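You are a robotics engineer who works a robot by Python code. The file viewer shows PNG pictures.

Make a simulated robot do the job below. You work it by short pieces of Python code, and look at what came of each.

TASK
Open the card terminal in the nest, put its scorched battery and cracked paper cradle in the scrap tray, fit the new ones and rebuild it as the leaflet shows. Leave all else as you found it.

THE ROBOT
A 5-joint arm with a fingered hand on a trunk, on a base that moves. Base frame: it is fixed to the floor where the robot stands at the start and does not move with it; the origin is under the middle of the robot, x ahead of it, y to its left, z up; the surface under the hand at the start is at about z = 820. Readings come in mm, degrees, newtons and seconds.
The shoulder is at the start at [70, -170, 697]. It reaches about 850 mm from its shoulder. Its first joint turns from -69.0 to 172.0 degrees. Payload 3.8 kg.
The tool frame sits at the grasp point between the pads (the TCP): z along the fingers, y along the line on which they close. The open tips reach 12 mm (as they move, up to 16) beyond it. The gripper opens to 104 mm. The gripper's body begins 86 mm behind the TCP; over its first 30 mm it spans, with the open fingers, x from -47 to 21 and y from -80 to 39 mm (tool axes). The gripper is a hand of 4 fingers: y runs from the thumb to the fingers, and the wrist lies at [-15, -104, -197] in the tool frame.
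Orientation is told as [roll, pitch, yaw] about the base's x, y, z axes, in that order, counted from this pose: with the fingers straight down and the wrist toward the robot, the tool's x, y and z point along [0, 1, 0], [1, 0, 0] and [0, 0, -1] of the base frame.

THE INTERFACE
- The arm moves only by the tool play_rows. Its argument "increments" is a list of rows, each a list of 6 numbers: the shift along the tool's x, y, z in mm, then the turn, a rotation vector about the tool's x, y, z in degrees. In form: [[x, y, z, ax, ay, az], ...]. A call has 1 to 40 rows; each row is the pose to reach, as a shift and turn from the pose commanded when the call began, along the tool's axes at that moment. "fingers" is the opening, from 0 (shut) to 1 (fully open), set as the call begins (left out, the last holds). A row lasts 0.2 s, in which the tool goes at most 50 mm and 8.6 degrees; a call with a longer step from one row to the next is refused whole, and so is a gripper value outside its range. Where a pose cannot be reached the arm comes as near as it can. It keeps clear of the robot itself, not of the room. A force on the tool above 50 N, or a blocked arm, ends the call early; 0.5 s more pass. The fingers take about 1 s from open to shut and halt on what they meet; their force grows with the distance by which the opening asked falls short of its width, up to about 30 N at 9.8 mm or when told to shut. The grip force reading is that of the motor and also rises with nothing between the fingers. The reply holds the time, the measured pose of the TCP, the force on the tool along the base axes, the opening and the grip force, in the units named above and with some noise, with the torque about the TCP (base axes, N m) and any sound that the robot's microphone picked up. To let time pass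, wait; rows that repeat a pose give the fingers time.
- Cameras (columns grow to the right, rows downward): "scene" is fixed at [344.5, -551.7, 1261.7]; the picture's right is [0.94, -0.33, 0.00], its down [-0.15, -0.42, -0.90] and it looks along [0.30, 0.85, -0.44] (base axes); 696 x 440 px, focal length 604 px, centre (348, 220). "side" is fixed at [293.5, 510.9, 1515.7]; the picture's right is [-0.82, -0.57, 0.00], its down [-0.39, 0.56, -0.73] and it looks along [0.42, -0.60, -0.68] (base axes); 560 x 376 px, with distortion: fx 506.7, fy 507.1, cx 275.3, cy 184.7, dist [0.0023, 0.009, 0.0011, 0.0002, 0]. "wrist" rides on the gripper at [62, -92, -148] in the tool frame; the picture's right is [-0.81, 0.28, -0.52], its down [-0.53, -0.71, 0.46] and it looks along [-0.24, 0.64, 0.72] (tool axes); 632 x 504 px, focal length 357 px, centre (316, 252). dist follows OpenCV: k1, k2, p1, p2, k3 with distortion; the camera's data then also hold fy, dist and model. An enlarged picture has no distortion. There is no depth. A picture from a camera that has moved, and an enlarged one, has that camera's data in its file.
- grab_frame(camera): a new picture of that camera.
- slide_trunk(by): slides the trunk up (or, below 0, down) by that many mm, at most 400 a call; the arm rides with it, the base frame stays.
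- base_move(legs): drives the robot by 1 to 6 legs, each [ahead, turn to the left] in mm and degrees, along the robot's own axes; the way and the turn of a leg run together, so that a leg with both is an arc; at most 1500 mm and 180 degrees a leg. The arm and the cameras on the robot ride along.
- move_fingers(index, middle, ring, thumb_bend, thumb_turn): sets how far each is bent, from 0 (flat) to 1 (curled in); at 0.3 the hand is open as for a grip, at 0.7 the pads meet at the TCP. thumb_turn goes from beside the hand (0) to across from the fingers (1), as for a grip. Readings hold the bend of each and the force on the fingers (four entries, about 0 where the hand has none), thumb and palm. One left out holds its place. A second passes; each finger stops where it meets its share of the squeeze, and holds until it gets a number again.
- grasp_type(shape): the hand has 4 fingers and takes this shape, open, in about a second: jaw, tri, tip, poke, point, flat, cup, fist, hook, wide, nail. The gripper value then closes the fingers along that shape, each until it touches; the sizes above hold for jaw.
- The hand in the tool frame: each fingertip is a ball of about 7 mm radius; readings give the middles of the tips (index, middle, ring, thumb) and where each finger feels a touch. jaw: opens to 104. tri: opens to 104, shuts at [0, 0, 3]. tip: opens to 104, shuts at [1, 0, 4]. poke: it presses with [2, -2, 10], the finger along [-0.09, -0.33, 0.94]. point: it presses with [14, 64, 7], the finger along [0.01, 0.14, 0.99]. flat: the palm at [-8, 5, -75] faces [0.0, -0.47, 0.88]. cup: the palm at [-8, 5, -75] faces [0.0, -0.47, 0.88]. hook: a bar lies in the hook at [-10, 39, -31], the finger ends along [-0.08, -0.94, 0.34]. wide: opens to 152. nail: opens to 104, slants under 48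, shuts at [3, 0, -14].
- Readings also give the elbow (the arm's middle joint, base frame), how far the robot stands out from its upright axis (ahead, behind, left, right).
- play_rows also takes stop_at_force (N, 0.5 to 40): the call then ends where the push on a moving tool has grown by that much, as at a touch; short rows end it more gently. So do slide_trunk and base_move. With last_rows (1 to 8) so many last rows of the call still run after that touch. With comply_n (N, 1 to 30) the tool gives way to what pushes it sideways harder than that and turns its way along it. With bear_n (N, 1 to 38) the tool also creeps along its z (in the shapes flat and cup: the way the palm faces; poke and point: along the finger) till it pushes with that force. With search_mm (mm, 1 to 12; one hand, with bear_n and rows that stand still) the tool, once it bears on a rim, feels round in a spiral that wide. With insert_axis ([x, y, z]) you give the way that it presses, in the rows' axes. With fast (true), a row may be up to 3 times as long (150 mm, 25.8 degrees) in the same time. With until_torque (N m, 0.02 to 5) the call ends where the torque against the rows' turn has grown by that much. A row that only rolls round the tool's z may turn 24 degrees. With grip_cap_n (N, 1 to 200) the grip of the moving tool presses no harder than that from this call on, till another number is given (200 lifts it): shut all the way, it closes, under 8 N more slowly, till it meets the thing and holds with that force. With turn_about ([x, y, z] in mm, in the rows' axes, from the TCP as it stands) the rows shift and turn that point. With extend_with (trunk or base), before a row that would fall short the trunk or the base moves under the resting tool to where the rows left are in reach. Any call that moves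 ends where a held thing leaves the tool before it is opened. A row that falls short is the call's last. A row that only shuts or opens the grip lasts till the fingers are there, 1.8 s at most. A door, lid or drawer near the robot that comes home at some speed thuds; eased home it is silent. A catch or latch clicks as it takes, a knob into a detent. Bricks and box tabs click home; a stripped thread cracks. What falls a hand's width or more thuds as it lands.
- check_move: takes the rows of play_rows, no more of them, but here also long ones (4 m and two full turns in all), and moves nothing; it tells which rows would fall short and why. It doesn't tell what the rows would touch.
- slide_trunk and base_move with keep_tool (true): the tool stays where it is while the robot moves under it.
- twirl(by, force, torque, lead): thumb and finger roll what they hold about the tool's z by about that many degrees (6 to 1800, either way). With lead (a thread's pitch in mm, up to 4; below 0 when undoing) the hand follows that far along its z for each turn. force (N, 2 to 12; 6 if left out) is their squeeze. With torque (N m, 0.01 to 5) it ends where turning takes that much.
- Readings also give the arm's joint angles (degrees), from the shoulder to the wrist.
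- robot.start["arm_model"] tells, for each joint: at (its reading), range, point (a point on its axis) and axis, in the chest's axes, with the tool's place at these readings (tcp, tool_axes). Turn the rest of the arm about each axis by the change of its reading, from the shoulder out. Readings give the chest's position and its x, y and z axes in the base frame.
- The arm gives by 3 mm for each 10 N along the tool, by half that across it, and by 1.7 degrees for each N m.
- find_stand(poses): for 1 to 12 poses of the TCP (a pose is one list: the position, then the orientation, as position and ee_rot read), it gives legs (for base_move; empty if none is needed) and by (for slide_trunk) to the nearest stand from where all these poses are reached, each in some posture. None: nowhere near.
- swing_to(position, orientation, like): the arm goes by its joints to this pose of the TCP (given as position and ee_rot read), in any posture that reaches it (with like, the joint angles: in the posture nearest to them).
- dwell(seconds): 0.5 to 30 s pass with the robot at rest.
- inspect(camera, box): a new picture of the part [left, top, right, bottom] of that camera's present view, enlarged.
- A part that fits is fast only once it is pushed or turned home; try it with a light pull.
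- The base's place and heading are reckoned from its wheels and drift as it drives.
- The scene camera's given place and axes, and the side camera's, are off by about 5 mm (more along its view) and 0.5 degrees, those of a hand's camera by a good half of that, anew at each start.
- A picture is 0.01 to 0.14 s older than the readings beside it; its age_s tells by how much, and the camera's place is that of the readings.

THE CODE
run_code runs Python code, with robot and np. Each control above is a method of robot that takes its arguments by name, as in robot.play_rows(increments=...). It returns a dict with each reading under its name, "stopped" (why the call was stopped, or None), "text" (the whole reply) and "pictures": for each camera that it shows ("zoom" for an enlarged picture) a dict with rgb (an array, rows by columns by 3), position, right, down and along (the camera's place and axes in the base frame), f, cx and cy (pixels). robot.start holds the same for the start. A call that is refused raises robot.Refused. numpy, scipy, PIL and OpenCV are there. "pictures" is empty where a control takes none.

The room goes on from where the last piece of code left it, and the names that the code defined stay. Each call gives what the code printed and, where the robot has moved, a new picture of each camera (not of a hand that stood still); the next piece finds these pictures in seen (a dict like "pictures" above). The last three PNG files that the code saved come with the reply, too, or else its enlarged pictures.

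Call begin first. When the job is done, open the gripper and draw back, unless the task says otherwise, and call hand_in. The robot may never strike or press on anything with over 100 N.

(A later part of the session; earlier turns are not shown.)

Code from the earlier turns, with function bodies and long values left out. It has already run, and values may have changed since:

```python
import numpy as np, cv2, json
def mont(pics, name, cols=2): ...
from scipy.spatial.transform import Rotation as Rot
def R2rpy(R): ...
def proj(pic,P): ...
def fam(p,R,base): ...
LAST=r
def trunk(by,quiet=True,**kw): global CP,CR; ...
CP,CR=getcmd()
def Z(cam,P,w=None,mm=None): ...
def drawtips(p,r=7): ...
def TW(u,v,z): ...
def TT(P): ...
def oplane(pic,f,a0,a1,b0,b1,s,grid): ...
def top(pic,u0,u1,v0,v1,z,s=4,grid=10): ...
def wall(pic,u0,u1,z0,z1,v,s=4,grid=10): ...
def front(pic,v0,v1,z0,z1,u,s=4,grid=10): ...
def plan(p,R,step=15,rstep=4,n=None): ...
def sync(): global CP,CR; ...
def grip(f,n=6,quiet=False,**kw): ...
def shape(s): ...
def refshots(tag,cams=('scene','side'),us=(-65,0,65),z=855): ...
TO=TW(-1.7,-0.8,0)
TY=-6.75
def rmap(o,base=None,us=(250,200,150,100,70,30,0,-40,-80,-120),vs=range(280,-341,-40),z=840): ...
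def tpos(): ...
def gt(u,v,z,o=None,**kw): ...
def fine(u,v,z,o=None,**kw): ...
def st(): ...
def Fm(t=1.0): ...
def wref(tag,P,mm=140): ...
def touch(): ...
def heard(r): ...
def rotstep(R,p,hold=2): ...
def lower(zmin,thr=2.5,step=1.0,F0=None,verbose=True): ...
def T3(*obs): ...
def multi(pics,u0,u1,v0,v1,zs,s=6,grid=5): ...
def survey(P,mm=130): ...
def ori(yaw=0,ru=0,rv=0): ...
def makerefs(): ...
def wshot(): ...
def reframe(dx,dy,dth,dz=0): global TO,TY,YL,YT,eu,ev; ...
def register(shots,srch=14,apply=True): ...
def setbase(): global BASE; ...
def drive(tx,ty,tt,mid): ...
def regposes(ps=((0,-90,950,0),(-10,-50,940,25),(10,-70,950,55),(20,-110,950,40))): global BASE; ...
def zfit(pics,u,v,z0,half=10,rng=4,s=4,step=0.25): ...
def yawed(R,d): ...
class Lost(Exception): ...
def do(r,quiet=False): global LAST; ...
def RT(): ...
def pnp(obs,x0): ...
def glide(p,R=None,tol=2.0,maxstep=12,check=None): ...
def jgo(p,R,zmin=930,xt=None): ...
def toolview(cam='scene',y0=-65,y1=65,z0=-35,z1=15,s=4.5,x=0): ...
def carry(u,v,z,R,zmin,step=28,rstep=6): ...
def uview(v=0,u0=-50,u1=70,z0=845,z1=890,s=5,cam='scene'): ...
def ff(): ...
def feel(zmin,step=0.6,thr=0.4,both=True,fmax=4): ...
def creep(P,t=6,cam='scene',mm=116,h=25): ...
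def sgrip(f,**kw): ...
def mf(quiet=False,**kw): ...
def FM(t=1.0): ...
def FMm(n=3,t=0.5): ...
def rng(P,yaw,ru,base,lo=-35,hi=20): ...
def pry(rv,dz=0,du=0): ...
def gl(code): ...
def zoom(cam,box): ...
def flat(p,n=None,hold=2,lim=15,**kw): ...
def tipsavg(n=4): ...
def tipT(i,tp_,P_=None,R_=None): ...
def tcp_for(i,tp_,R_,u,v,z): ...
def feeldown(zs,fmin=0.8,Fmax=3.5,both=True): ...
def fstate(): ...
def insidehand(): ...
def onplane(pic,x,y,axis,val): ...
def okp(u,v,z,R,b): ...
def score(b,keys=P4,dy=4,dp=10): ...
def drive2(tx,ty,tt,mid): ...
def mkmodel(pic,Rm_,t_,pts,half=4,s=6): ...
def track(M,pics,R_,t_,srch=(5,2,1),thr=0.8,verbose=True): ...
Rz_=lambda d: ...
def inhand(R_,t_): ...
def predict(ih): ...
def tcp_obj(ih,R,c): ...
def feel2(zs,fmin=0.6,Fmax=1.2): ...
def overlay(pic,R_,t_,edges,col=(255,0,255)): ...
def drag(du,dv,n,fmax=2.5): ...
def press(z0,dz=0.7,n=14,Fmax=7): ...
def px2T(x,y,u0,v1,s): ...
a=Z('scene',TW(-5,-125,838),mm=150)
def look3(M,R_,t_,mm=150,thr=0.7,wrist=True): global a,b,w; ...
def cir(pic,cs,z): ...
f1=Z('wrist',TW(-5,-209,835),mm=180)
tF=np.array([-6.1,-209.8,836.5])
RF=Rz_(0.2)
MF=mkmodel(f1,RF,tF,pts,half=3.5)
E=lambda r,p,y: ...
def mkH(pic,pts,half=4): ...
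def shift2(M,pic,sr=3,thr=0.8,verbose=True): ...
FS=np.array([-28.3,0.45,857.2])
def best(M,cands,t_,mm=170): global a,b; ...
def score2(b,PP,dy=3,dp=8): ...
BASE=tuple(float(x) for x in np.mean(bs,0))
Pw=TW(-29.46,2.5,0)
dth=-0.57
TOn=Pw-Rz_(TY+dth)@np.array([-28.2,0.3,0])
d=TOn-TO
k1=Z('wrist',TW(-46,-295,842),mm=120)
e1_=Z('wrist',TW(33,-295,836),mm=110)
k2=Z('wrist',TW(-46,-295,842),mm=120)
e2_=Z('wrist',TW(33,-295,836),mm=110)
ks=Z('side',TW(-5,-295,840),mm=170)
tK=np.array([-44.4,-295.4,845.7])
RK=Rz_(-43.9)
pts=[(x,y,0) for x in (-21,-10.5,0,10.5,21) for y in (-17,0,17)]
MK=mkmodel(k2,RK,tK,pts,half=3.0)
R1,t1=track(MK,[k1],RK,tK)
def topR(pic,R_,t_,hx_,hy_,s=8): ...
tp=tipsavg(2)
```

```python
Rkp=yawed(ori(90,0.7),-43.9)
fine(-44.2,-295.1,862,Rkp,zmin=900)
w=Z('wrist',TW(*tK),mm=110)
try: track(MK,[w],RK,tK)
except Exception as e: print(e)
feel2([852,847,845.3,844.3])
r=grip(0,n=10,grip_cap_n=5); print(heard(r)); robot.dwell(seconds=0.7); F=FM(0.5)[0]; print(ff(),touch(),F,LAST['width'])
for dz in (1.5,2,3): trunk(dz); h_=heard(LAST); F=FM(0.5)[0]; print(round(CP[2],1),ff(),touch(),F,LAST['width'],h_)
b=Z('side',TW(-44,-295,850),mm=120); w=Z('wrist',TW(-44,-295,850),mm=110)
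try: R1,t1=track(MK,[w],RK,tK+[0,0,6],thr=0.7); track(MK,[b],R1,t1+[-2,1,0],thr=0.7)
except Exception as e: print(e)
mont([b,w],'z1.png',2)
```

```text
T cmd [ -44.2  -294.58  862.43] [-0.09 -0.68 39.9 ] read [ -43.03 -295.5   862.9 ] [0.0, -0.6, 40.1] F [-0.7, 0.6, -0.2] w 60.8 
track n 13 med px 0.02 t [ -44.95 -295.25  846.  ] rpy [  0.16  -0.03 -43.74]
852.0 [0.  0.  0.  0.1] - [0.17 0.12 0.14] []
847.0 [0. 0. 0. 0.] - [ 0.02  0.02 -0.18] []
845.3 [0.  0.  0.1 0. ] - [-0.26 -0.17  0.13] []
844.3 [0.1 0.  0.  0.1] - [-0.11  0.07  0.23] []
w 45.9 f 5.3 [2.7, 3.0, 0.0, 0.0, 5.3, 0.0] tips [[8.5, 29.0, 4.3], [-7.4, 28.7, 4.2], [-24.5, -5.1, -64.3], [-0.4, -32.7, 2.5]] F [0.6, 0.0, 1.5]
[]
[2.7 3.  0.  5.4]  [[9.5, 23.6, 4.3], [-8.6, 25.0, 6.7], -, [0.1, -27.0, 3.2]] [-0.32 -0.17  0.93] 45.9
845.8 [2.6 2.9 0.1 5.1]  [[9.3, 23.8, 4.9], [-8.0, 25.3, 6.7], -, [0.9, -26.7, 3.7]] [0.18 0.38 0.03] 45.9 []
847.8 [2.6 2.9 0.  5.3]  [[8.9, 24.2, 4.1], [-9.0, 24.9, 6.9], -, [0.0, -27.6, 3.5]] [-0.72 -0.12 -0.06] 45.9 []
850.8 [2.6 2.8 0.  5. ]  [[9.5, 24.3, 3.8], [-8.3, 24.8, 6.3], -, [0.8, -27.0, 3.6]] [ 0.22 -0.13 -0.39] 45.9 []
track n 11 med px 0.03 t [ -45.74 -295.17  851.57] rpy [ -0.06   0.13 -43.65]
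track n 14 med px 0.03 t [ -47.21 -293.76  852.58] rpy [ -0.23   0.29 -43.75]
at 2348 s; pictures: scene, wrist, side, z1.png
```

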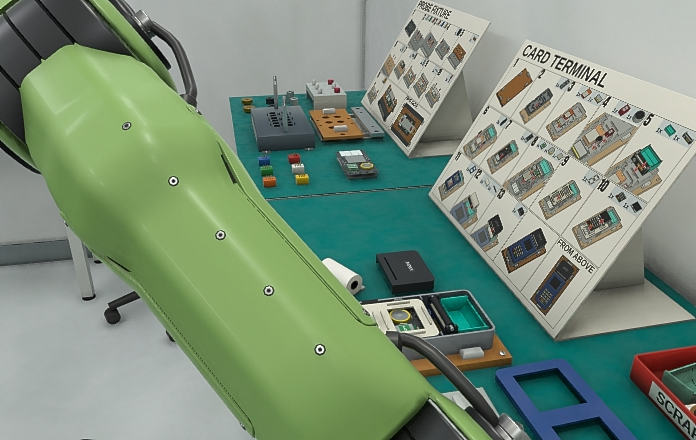

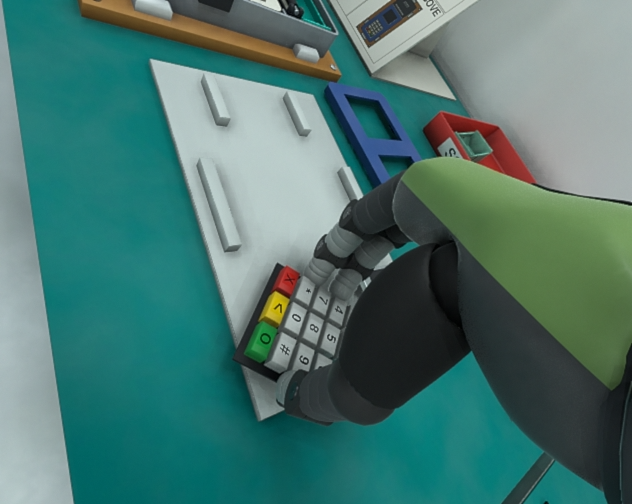

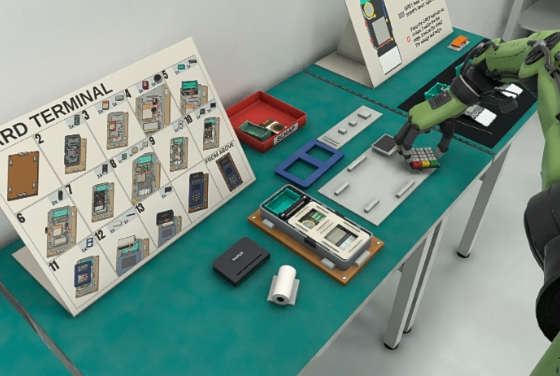

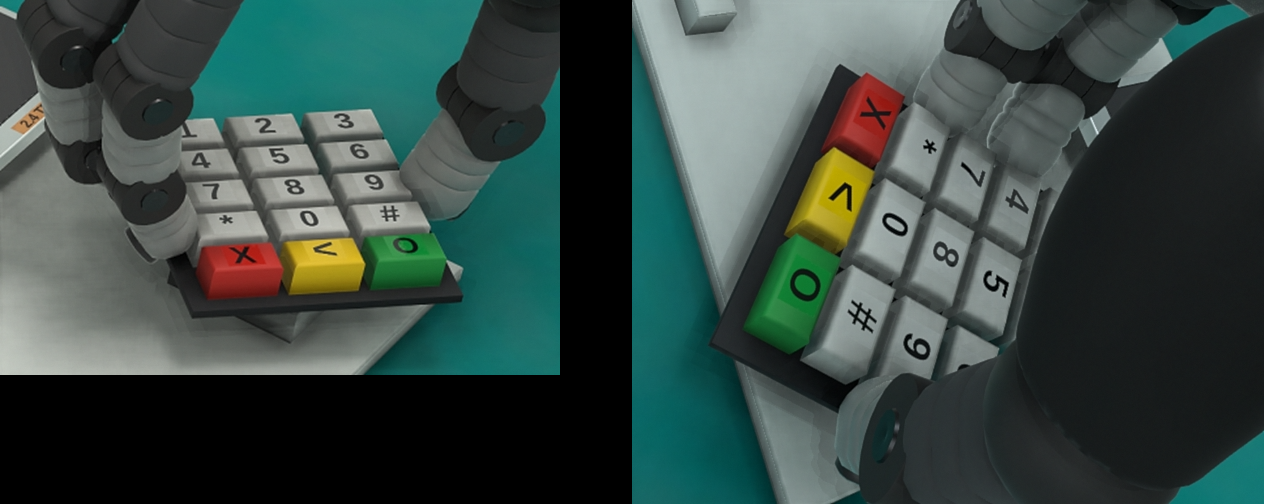

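```python
IHK=inhand(R1,t1)
trunk(14); trunk(30); print(ff())
KS=np.array([-55.95,0.9,868.7]); Rks=RT()@E(0,0,-0.59)@R1.T@RT().T@CR; Pk=tcp_obj(IHK,Rks,KS); print(Pk,R2rpy(Rks))
carry(Pk[0],Pk[1],885,Rks,888,step=16,rstep=3); sync(); st(); print(ff())
R_,t_=predict(IHK); print('pred',t_)
R1,t1=look3(MK,R_,t_,mm=110)
mont([a,b,topR(f1,RF,tF+[0,0,1],68,40,10)],'z1.png',2)
```

```text
[2.6 2.9 0.  5.1]
[-55.22   2.39 867.93] [-0.23 -0.73 82.96]
carried in 7.7 s  [[9.0, 24.1, 3.9], [-8.4, 24.7, 5.3], -, [0.0, -26.3, 4.2]] 44.4
T cmd [-54.75   2.82 885.08] [-0.22 -0.73 82.94] read [-54.18   2.33 885.8 ] [-0.3, -0.8, 82.8] F [-0.2, 0.7, -0.8] w 44.4 
[2.4 2.4 0.  4.7]
pred [-55.48   1.33 885.85]
track n 15 med px 0.16 t [-55.9    2.35 885.82] rpy [ 0.1   0.46 -1.  ]
track n 11 med px 0.03 t [-55.39   2.02 886.07] rpy [ 0.1   0.61 -1.  ]
at 2357 s; pictures: scene, wrist, side
```

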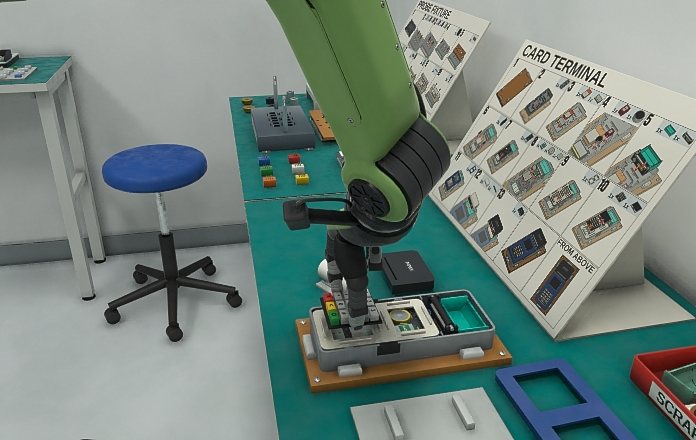

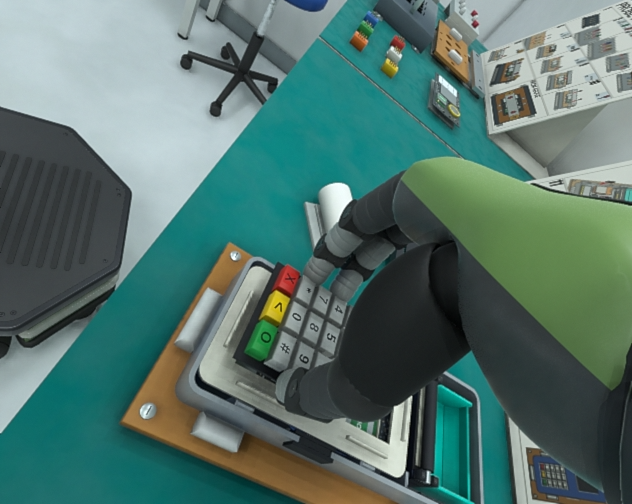

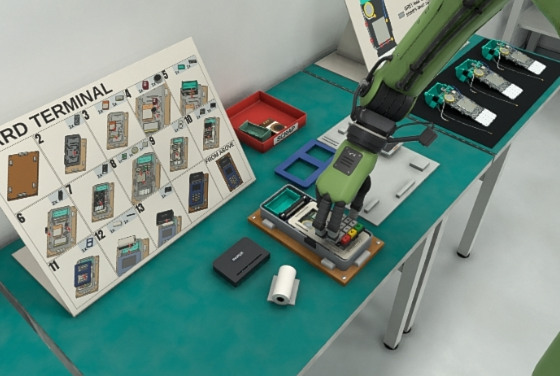

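```python
mont([topR(f1,RF,tF+[0,0,1.5],68,40,9)],'z1.png',1)
```

```text
at 2357 s; pictures: z1.png
```

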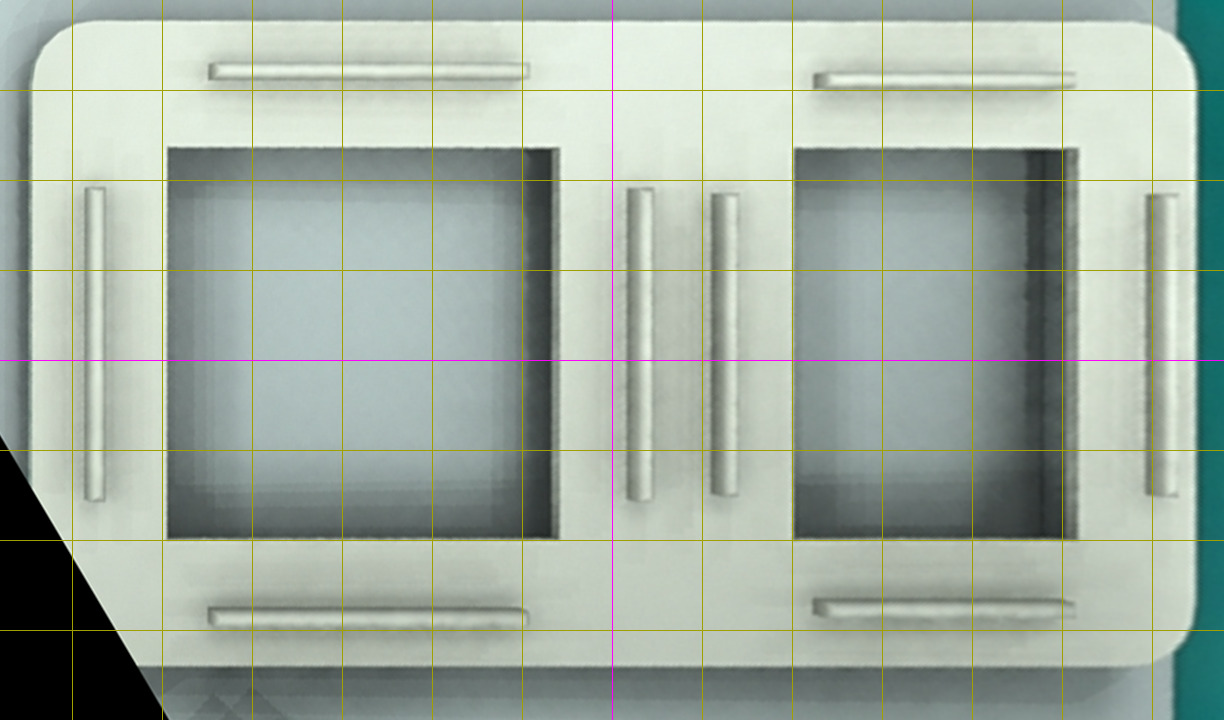

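```python
KS=np.array([-55.6,1.2,868.7])
def trim(R_,t_,target,yaw,level=False,zup=0):
    """move the hand so that the part (now at R_,t_) gets the target x,y and yaw"""
    ih=inhand(R_,t_); e=Rot.from_matrix(R_).as_euler('xyz',degrees=True)
    Rt_=E(0,0,yaw) if level else E(e[0],e[1],yaw)
    Rn=RT()@Rt_@R_.T@RT().T@CR; P=tcp_obj(ih,Rn,np.r_[target[:2],t_[2]+zup]); print('trim',(P-TT(CP)).round(2),round(yaw-e[2],2))
    rotstep(Rn,TW(*P)); return ih
IHK=trim(R1,t1,KS,-0.59)
feeldown([878,874.5],fmin=9,Fmax=0.8)
R_,t_=predict(IHK); R1,t1=look3(MK,R_,t_,mm=110); Rfr,tfr=look3(MF,E(0,0,-0.59),FS,mm=170,thr=0.65,wrist=False)
```

```text
trim [ 0.3  -1.14  0.  ] 0.41
878.0 [2.4 2.5 0.1 5.2]  [[8.1, 24.2, 3.7], [-7.7, 24.5, 6.1], -, [-0.5, -27.8, 4.0]] [-0.44  0.41 -0.36] []
874.5 [2.4 2.6 0.  5.1]  [[7.2, 24.7, 3.5], [-7.0, 24.6, 5.3], -, [0.1, -26.7, 4.0]] [0.13 0.23 0.27] []
track n 15 med px 0.07 t [-55.36   0.8  874.84] rpy [-0.21  0.35 -0.56]
track n 11 med px 0.03 t [-55.25   0.5  875.37] rpy [-0.05  0.47 -0.47]
track n 15 med px 0.36 t [-28.03   0.6  857.22] rpy [ 0.12  0.12 -0.46]
at 2361 s; pictures: scene, wrist, side, 4771_zoom.png, 4772_zoom.png, 4773_zoom.png
```

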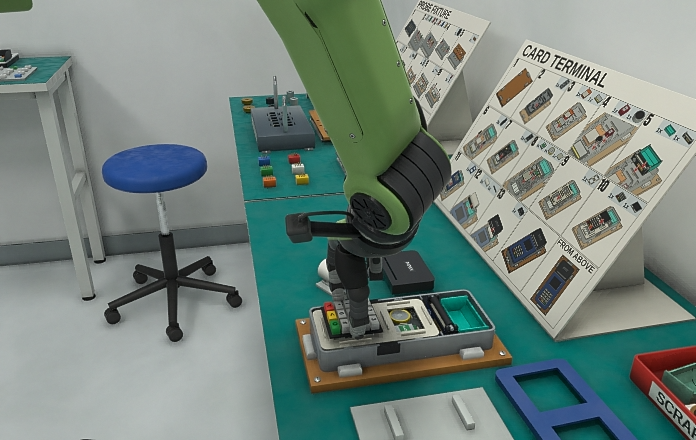

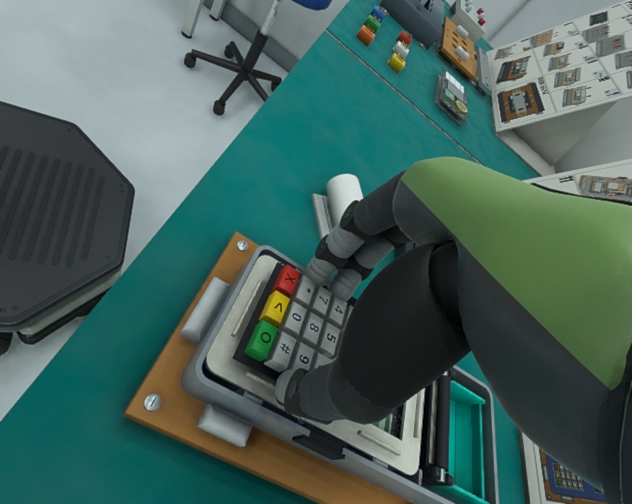

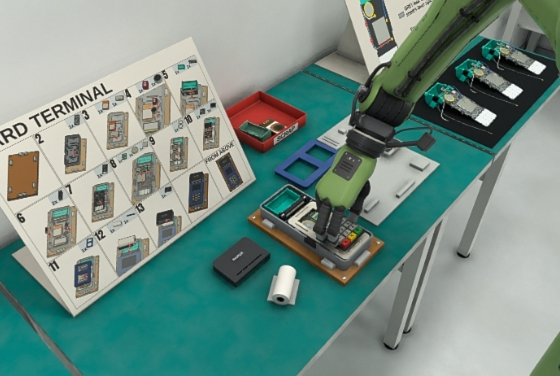

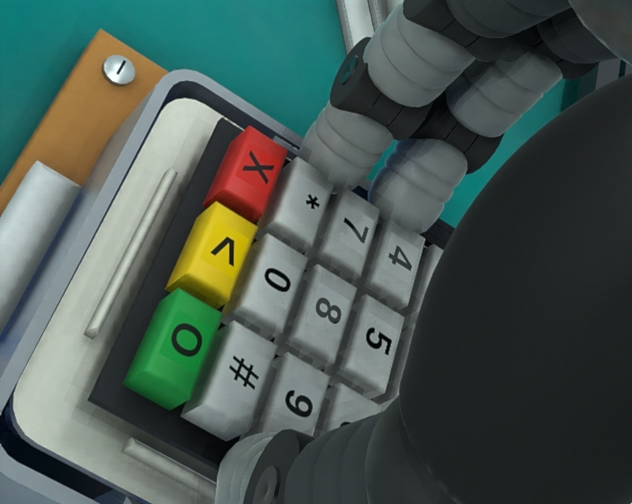

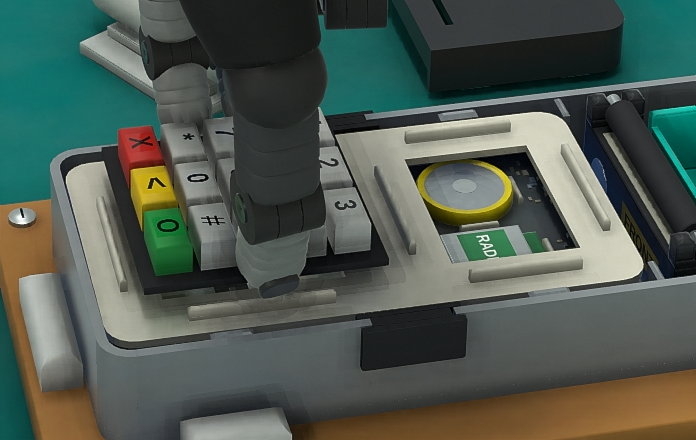

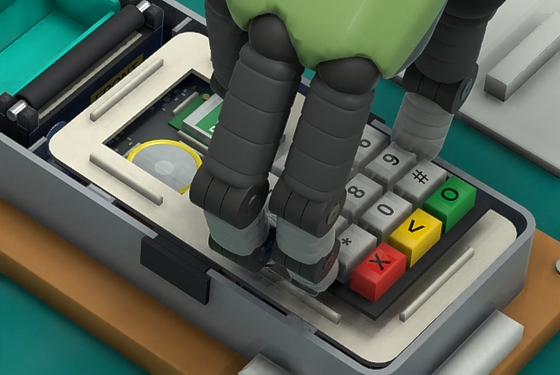

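```python
for z_ in (872,870.5,869.5,868.6,867.9,867.2,866.6,866):
    trunk(z_-CP[2]); h_=heard(LAST); F=FM(0.5)[0]; h_+=heard(LAST); print(round(CP[2],1),ff(),F,h_)
    R1,t1=look3(MK,R1,np.r_[t1[:2],max(868.5,z_+0.4)],mm=110,wrist=False)
    if F[2]>3.0 or h_: break
print(touch())
mont([a,b],'z1.png',2)
```

```text
872.0 [2.4 2.6 0.  5.1] [ 0.11  0.19 -0.4 ] []
track n 15 med px 0.08 t [-55.47   0.75 872.28] rpy [-0.14  0.39 -0.55]
870.5 [2.5 2.7 0.  5.1] [-0.02  0.68 -0.41] []
track n 14 med px 0.17 t [-55.15   0.92 870.82] rpy [-0.52 -1.24  0.48]
869.5 [2.3 3.7 0.  5.2] [-0.42  0.2   0.22] []
track n 15 med px 0.09 t [-55.95   1.06 869.92] rpy [-0.37 -0.93 -1.09]
868.6 [2.2 3.  0.  4.9] [-1.22  0.42  0.4 ] []
track n 15 med px 0.06 t [-55.89   0.81 869.43] rpy [ 0.   -1.9  -0.83]
867.9 [3.  4.8 0.  5.6] [-1.35  0.73  3.62] []
track n 16 med px 0.13 t [-55.98   0.77 868.96] rpy [ 0.02 -2.66 -0.93]
 [[10.6, 24.2, 6.8], [-9.8, 25.7, 8.5], -, [0.1, -27.1, 5.3]]
at 2366 s; pictures: scene, wrist, side, z1.png
```

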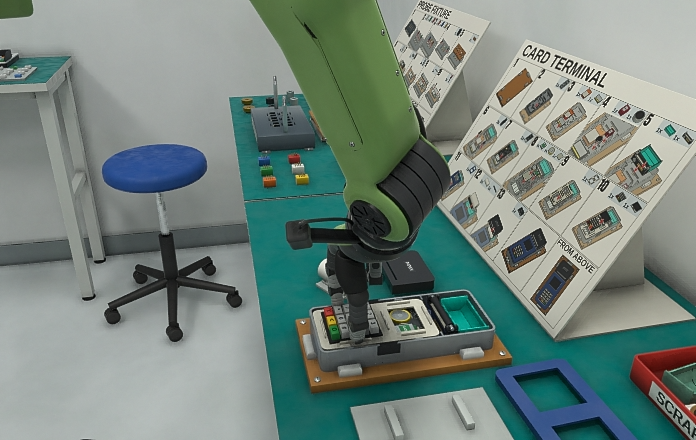

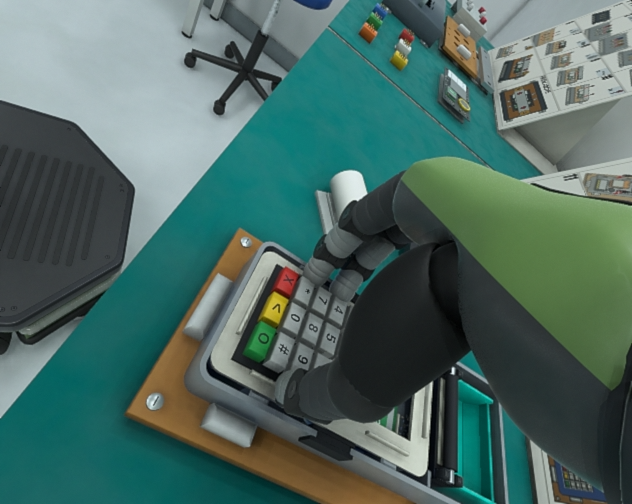

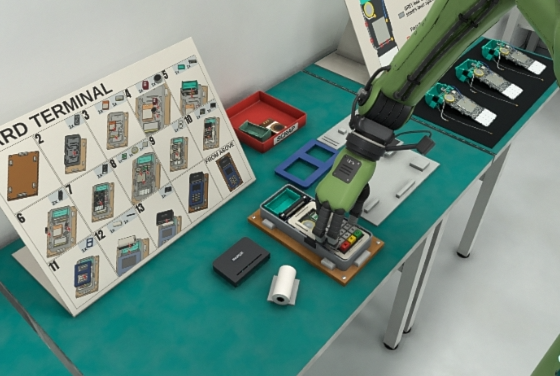

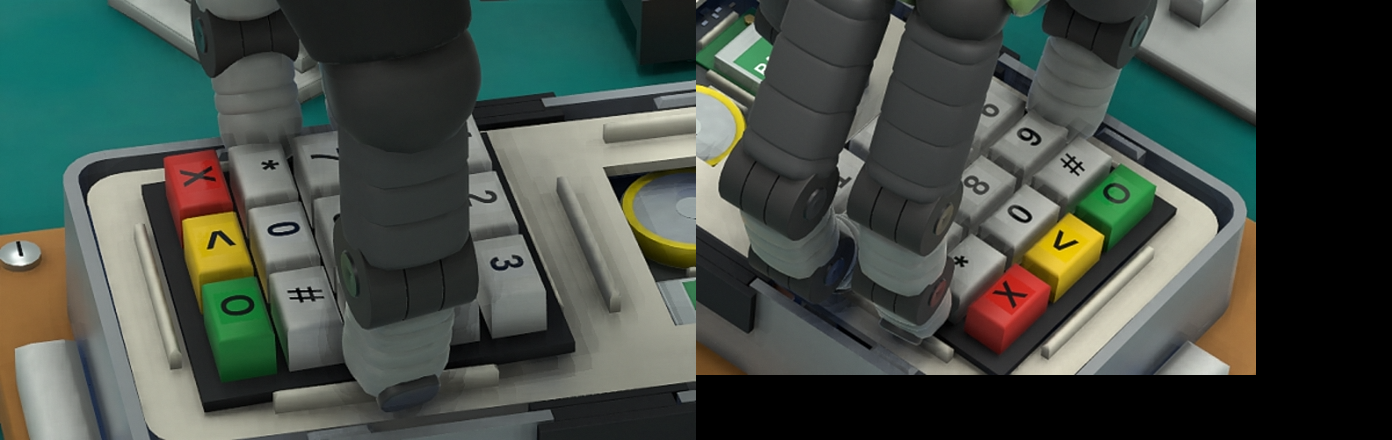

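```python
trunk(2.2); p=TT(CP); rotstep(yawed(CR,0.2),TW(p[0]-1.3,p[1],p[2]))
for z_ in (869.3,868.6,867.9,867.2,866.6,866):
    trunk(z_-CP[2]); h_=heard(LAST); F=FM(0.5)[0]; h_+=heard(LAST); print(round(CP[2],1),ff(),F,h_)
    R1,t1=look3(MK,R1,np.r_[t1[:2],max(868.0,z_+0.4)],mm=110,wrist=False)
    if F[2]>3.0 or h_: break
print(touch())
mont([a,b],'z1.png',2)
```

```text
869.3 [2.3 2.6 0.1 4.8] [0.67 0.54 1.03] []
track n 14 med px 0.05 t [-56.67   0.78 869.92] rpy [-0.28 -0.26  0.28]
868.6 [2.7 5.  0.1 5.5] [ 0.06 -0.09  2.16] []
track n 15 med px 0.13 t [-56.96   0.52 869.23] rpy [ 0.14  0.65 -0.97]
867.9 [3.1 6.2 0.  5.5] [-0.06 -0.22  3.69] []
track n 15 med px 0.07 t [-56.69   0.5  869.09] rpy [ 0.14  0.64 -0.8 ]
 [[9.3, 24.1, 5.2], [-11.2, 26.1, 7.3], -, [-0.2, -26.1, 3.6]]
at 2372 s; pictures: scene, wrist, side, z1.png
```

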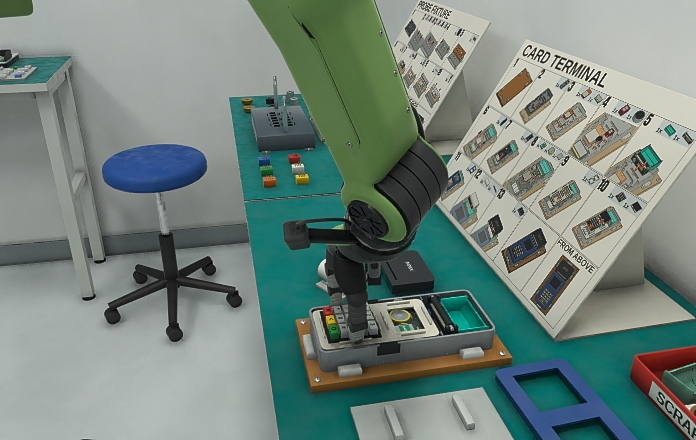

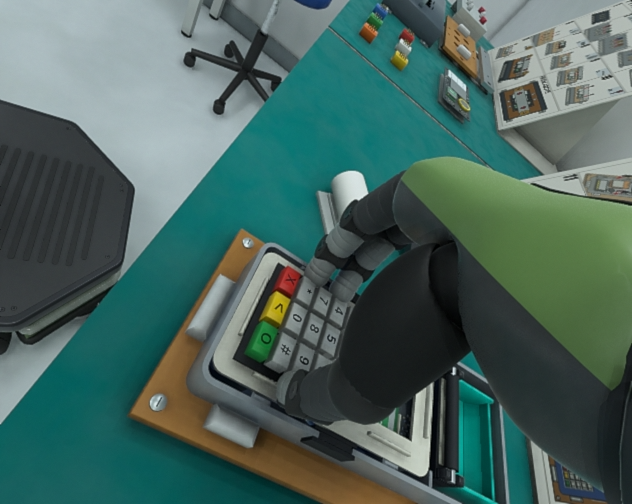

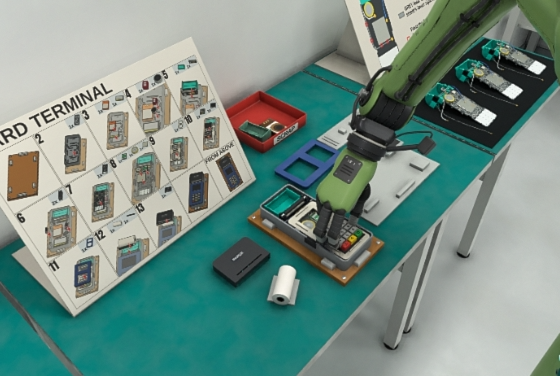

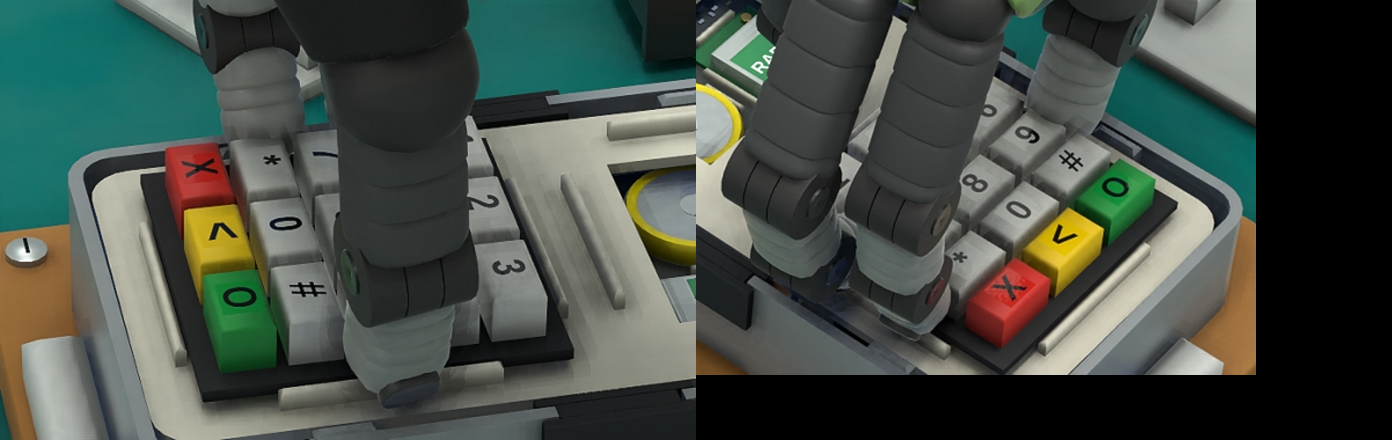

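```python
trunk(0.9); p=TT(CP); rotstep(CR,TW(p[0]+0.3,p[1]+0.2,p[2])); R1,t1=look3(MK,R1,t1,mm=110,wrist=False)
r=sgrip(0.56); print(heard(LAST)); robot.dwell(seconds=0.5); print(ff(),touch(),FM(0.5)[0])
for dz in (3,10): trunk(dz); print(round(CP[2],1),ff(),FM(0.5)[0],heard(LAST))
trunk(45)
R1,t1=look3(MK,E(0,0,-0.6),np.array([-56.3,0.8,867.7]),mm=110)
mont([a,b,w],'z1.png',2)
```

```text
track n 15 med px 0.08 t [-56.25   0.83 869.05] rpy [ 0.23  1.06 -0.71]
w 58.7 f 0.1 [0.1, 0.1, 0.1, 0.0, 0.0, 0.0] tips [[9.0, 35.6, 3.3], [-9.8, 35.3, 4.1], [-24.7, -7.3, -55.4], [-0.4, -37.1, 3.0]] F [-0.4, 0.5, -0.5]
[]
[0.1 0.1 0.1 0. ] - [0.16 0.27 0.1 ]
871.8 [0.  0.  0.1 0.1] [-0.06 -0.11 -0.19] []
881.8 [0.1 0.1 0.  0.1] [ 0.23  0.19 -0.2 ] []
track n 28 med px 0.08 t [-56.29   0.93 867.74] rpy [ 0.03 -0.05 -0.92]
track n 14 med px 0.02 t [-55.82   0.59 868.81] rpy [ 0.03  0.12 -0.71]
at 2381 s; pictures: scene, wrist, side, z1.png
```

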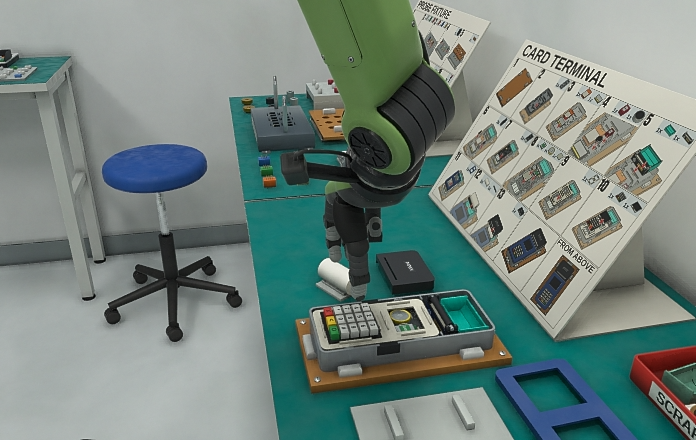

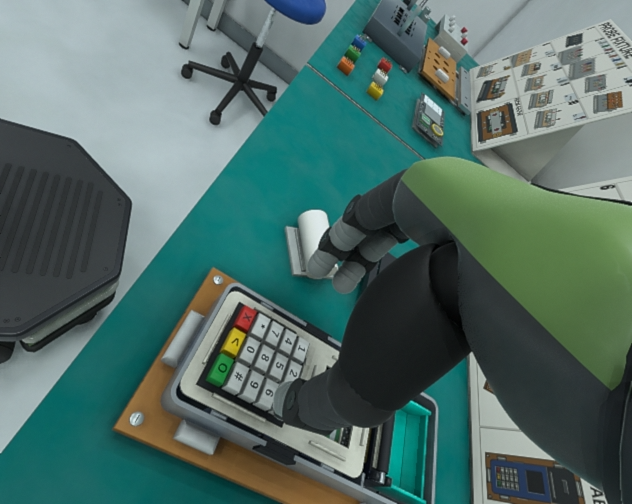

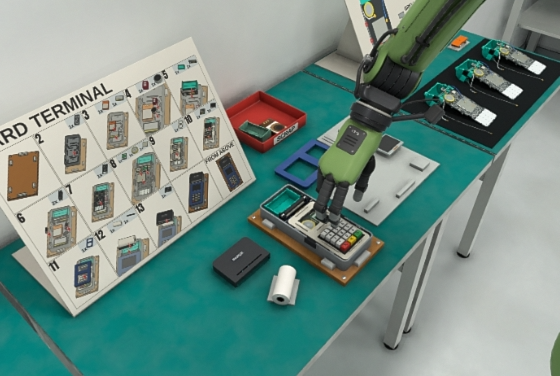

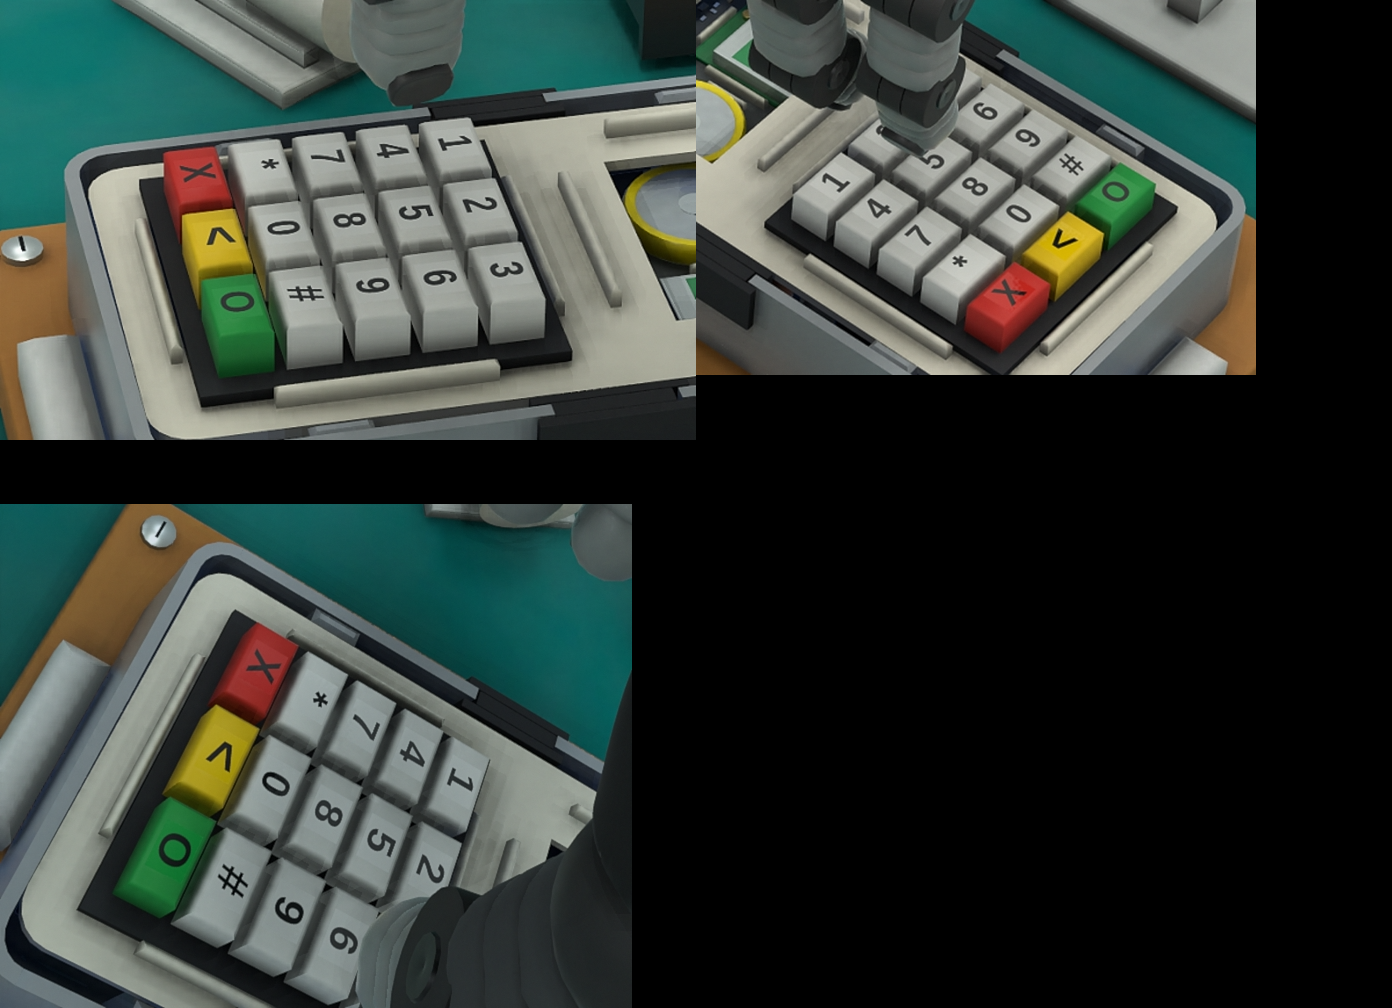

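```python
do(robot.play_rows(increments=[[0]*6],grip_cap_n=200),True)
shape('nail'); sgrip(0.62,quiet=True); sgrip(0.46,quiet=True); robot.dwell(seconds=1); tp=tipsavg(2); print(tp.round(1),LAST['width'])
fine(60,-335,890,ori(5),zmin=900); g1=Z('wrist',TW(36,-295,839),mm=90); gs=Z('side',TW(36,-295,839),mm=100)
fine(35,-305,875,ori(0),zmin=880); g2=Z('wrist',TW(36,-295,839),mm=90)
mont([top(p_,0,72,-330,-260,839.3,s=6.3,grid=10) for p_ in (g1,g2,gs)]+[g1,g2][:0],'z1.png',3)
```

```text
[[  1.1  30.8 -14.2]
 [ -9.7  -4.1 -47.5]
 [-25.3  -6.5 -54.7]
 [  1.  -31.6 -14.2]] 49.1
T cmd [  60.   -334.96  890.08] [ 0.01  0.03 -1.17] read [  59.98 -335.67  891.2 ] [0.1, 0.0, -1.0] F [-0.2, 0.1, -0.1] w 49.1 
T cmd [  34.84 -305.17  874.92] [ 0.05  0.03 -6.15] read [  34.98 -305.28  875.2 ] [0.4, 0.1, -6.0] F [-0.1, 0.3, -0.1] w 49.1
at 2409 s; pictures: scene, wrist, side, z1.png
```

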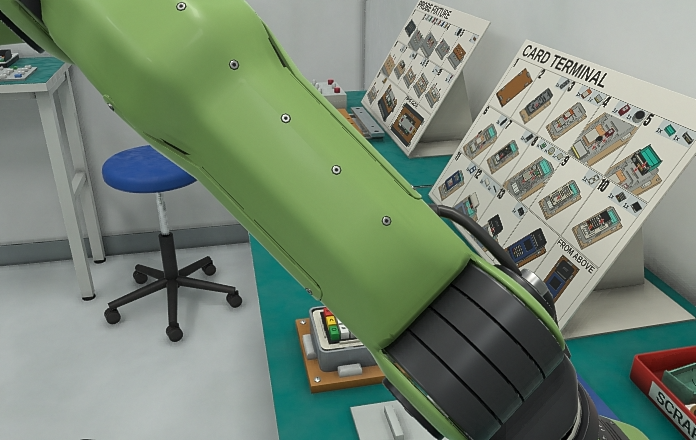

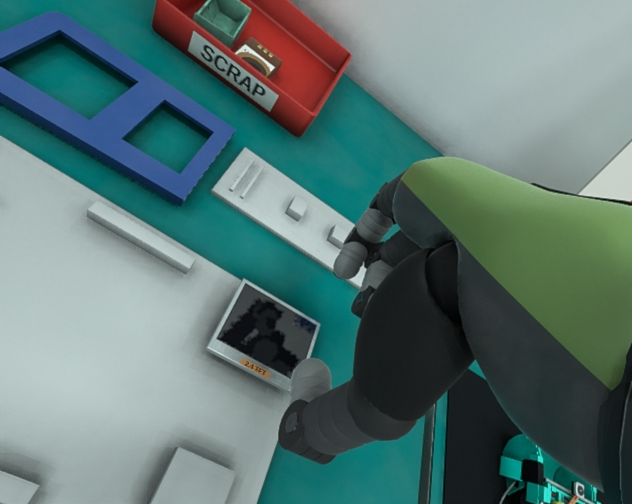

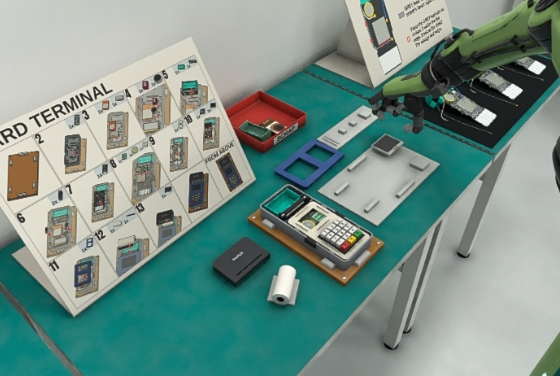

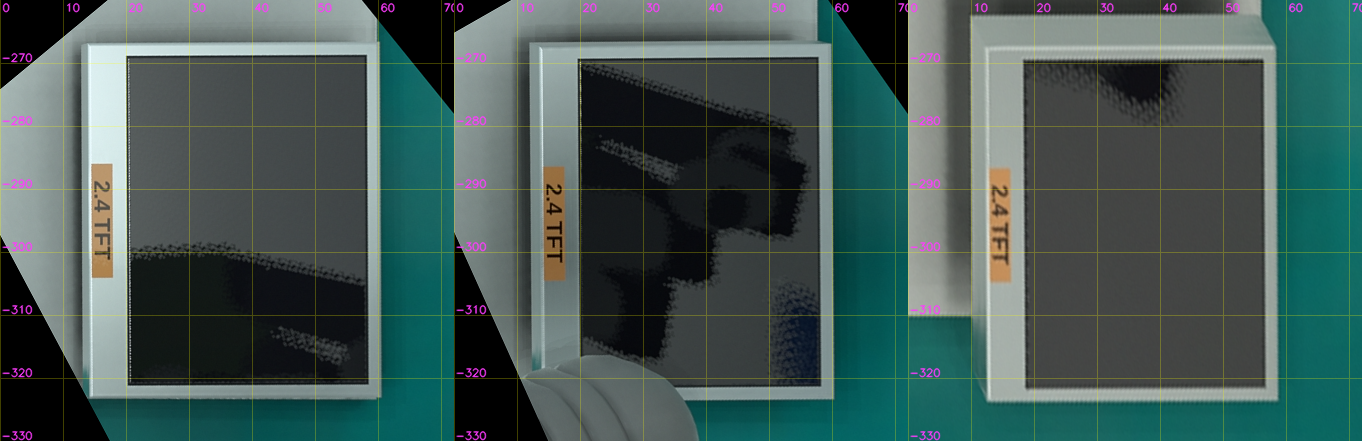

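```python
tG=np.array([36.9,-295.0,839.8]); RG=Rz_(0.3)
for y in (50,60,70,80,90): print(y,[(lambda x: None if x is None else x.round(0).astype(int).tolist())(fam(TW(u,v,840),ori(y,0.7),BASE)) for u,v in [(-8,-205),(37,-295),(-8,-180)]])
fine(-10,-250,925,ori(10),zmin=880); pl_=Z('wrist',TW(-8,-190,828),mm=220); ps_=Z('side',TW(-8,-190,828),mm=220)
mont([top(pl_,-90,70,-270,-90,826,s=4,grid=10),top(ps_,-90,70,-270,-90,826,s=4,grid=10)],'z1.png',2)
```

```text
50 [[-56, 85, 53, 51, 65, 1264], None, [-57, 84, 59, 45, 65, 1279]]
60 [[-58, 88, 50, 60, 60, 1240], None, [-58, 88, 56, 54, 60, 1258]]
70 [[-61, 91, 46, 69, 54, 1216], None, [-61, 91, 53, 63, 54, 1237]]
80 [[-63, 95, 42, 77, 48, 1193], None, [-63, 95, 49, 70, 48, 1217]]
90 [None, None, [-66, 98, 46, 78, 41, 1199]]
T cmd [  -9.9  -249.96  924.92] [ 0.02 -0.    3.85] read [  -9.46 -250.53  925.4 ] [0.3, 0.2, 3.6] F [0.0, -0.5, -0.4] w 49.1
at 2416 s; pictures: scene, wrist, side, z1.png
```

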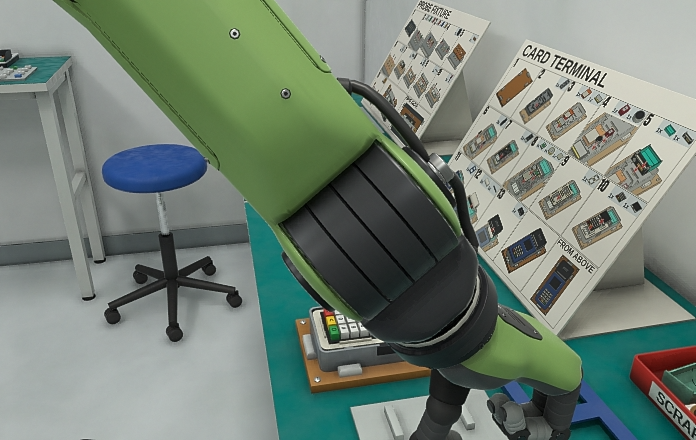

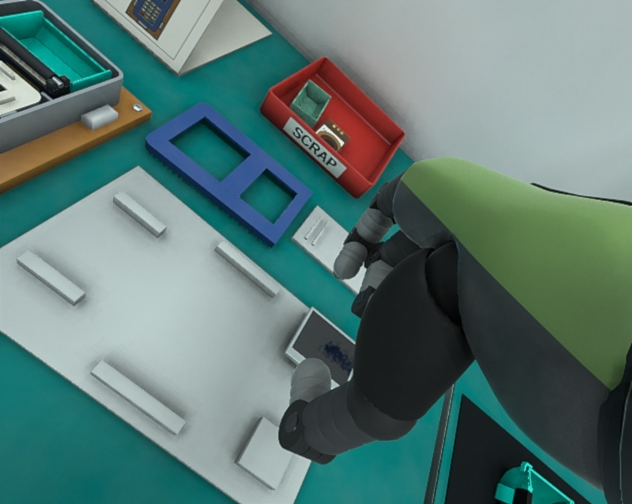

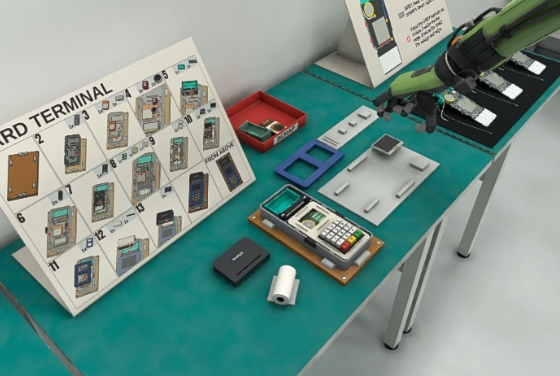

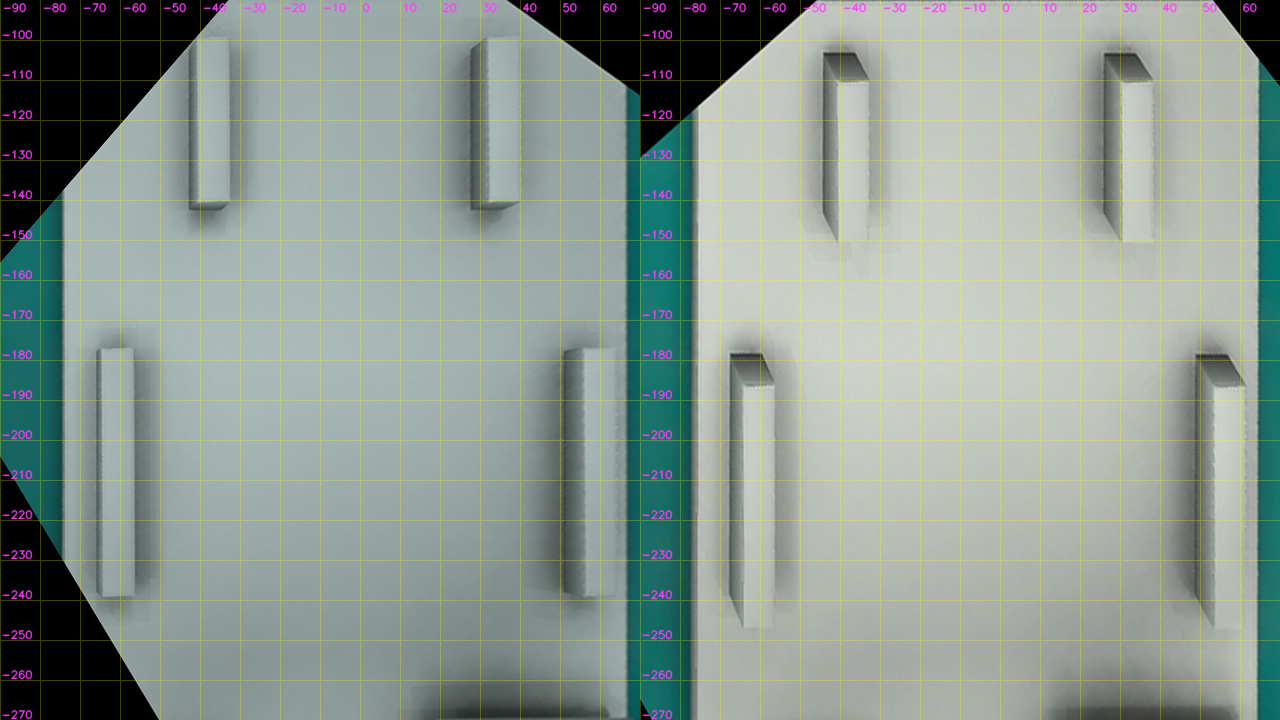

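```python
shape('tri'); sgrip(0.56,quiet=True); robot.dwell(seconds=0.7)
Rk0=yawed(ori(90,0.7),-0.8)
fine(-56.0,1.5,880,Rk0,zmin=895)
feel2([872,869.5,868.6])
r=grip(0,n=10,grip_cap_n=5); print(heard(r)); robot.dwell(seconds=0.5); F=FM(0.5)[0]; print(ff(),touch(),F,LAST['width'])
for dz in (1.5,2,4): trunk(dz); h_=heard(LAST); F=FM(0.5)[0]; print(round(CP[2],1),ff(),F,LAST['width'],h_)
R1,t1=look3(MK,E(0,0,-0.8),np.array([-56.3,0.9,874.5]),mm=110)
mont([a,b],'z1.png',2)
```

```text
T cmd [-56.04   1.51 880.04] [-0.04 -0.7  83.04] read [-55.66   2.07 880.4 ] [0.0, -0.6, 83.0] F [0.2, 0.4, 0.0] w 57.9 
872.0 [0.  0.  0.1 0.1] - [ 0.15 -0.23  0.23] []
869.5 [0. 0. 0. 0.] - [-0.21  0.07  0.6 ] []
868.6 [0. 0. 0. 0.] - [ 0.19 -0.12  0.11] []
w 46.7 f 5.0 [2.5, 3.1, 0.1, 0.0, 5.1, 0.1] tips [[7.7, 28.9, 3.9], [-9.5, 31.1, 4.0], [-24.6, -5.2, -63.2], [0.3, -31.5, 3.0]] F [-0.2, 0.1, 2.2]
[]
[2.5 3.2 0.  5.2]  [[7.5, 24.4, 5.0], [-5.3, 30.0, 10.8], -, [-0.3, -26.5, 3.4]] [-0.5   0.33  1.85] 46.8
870.1 [2.4 2.1 0.  4.5] [-0.06  0.    0.04] 46.1 []
872.1 [2.5 2.  0.  4.5] [-0.02  0.23  0.1 ] 46.1 []
876.1 [2.5 2.  0.  4.5] [0.1  0.44 0.08] 46.1 []
track n 15 med px 0.09 t [-56.5    1.67 875.45] rpy [-0.91  0.8  -1.24]
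track n 11 med px 0.03 t [-55.65   0.76 876.58] rpy [-0.83  0.9  -1.02]
at 2438 s; pictures: scene, wrist, side, z1.png
```

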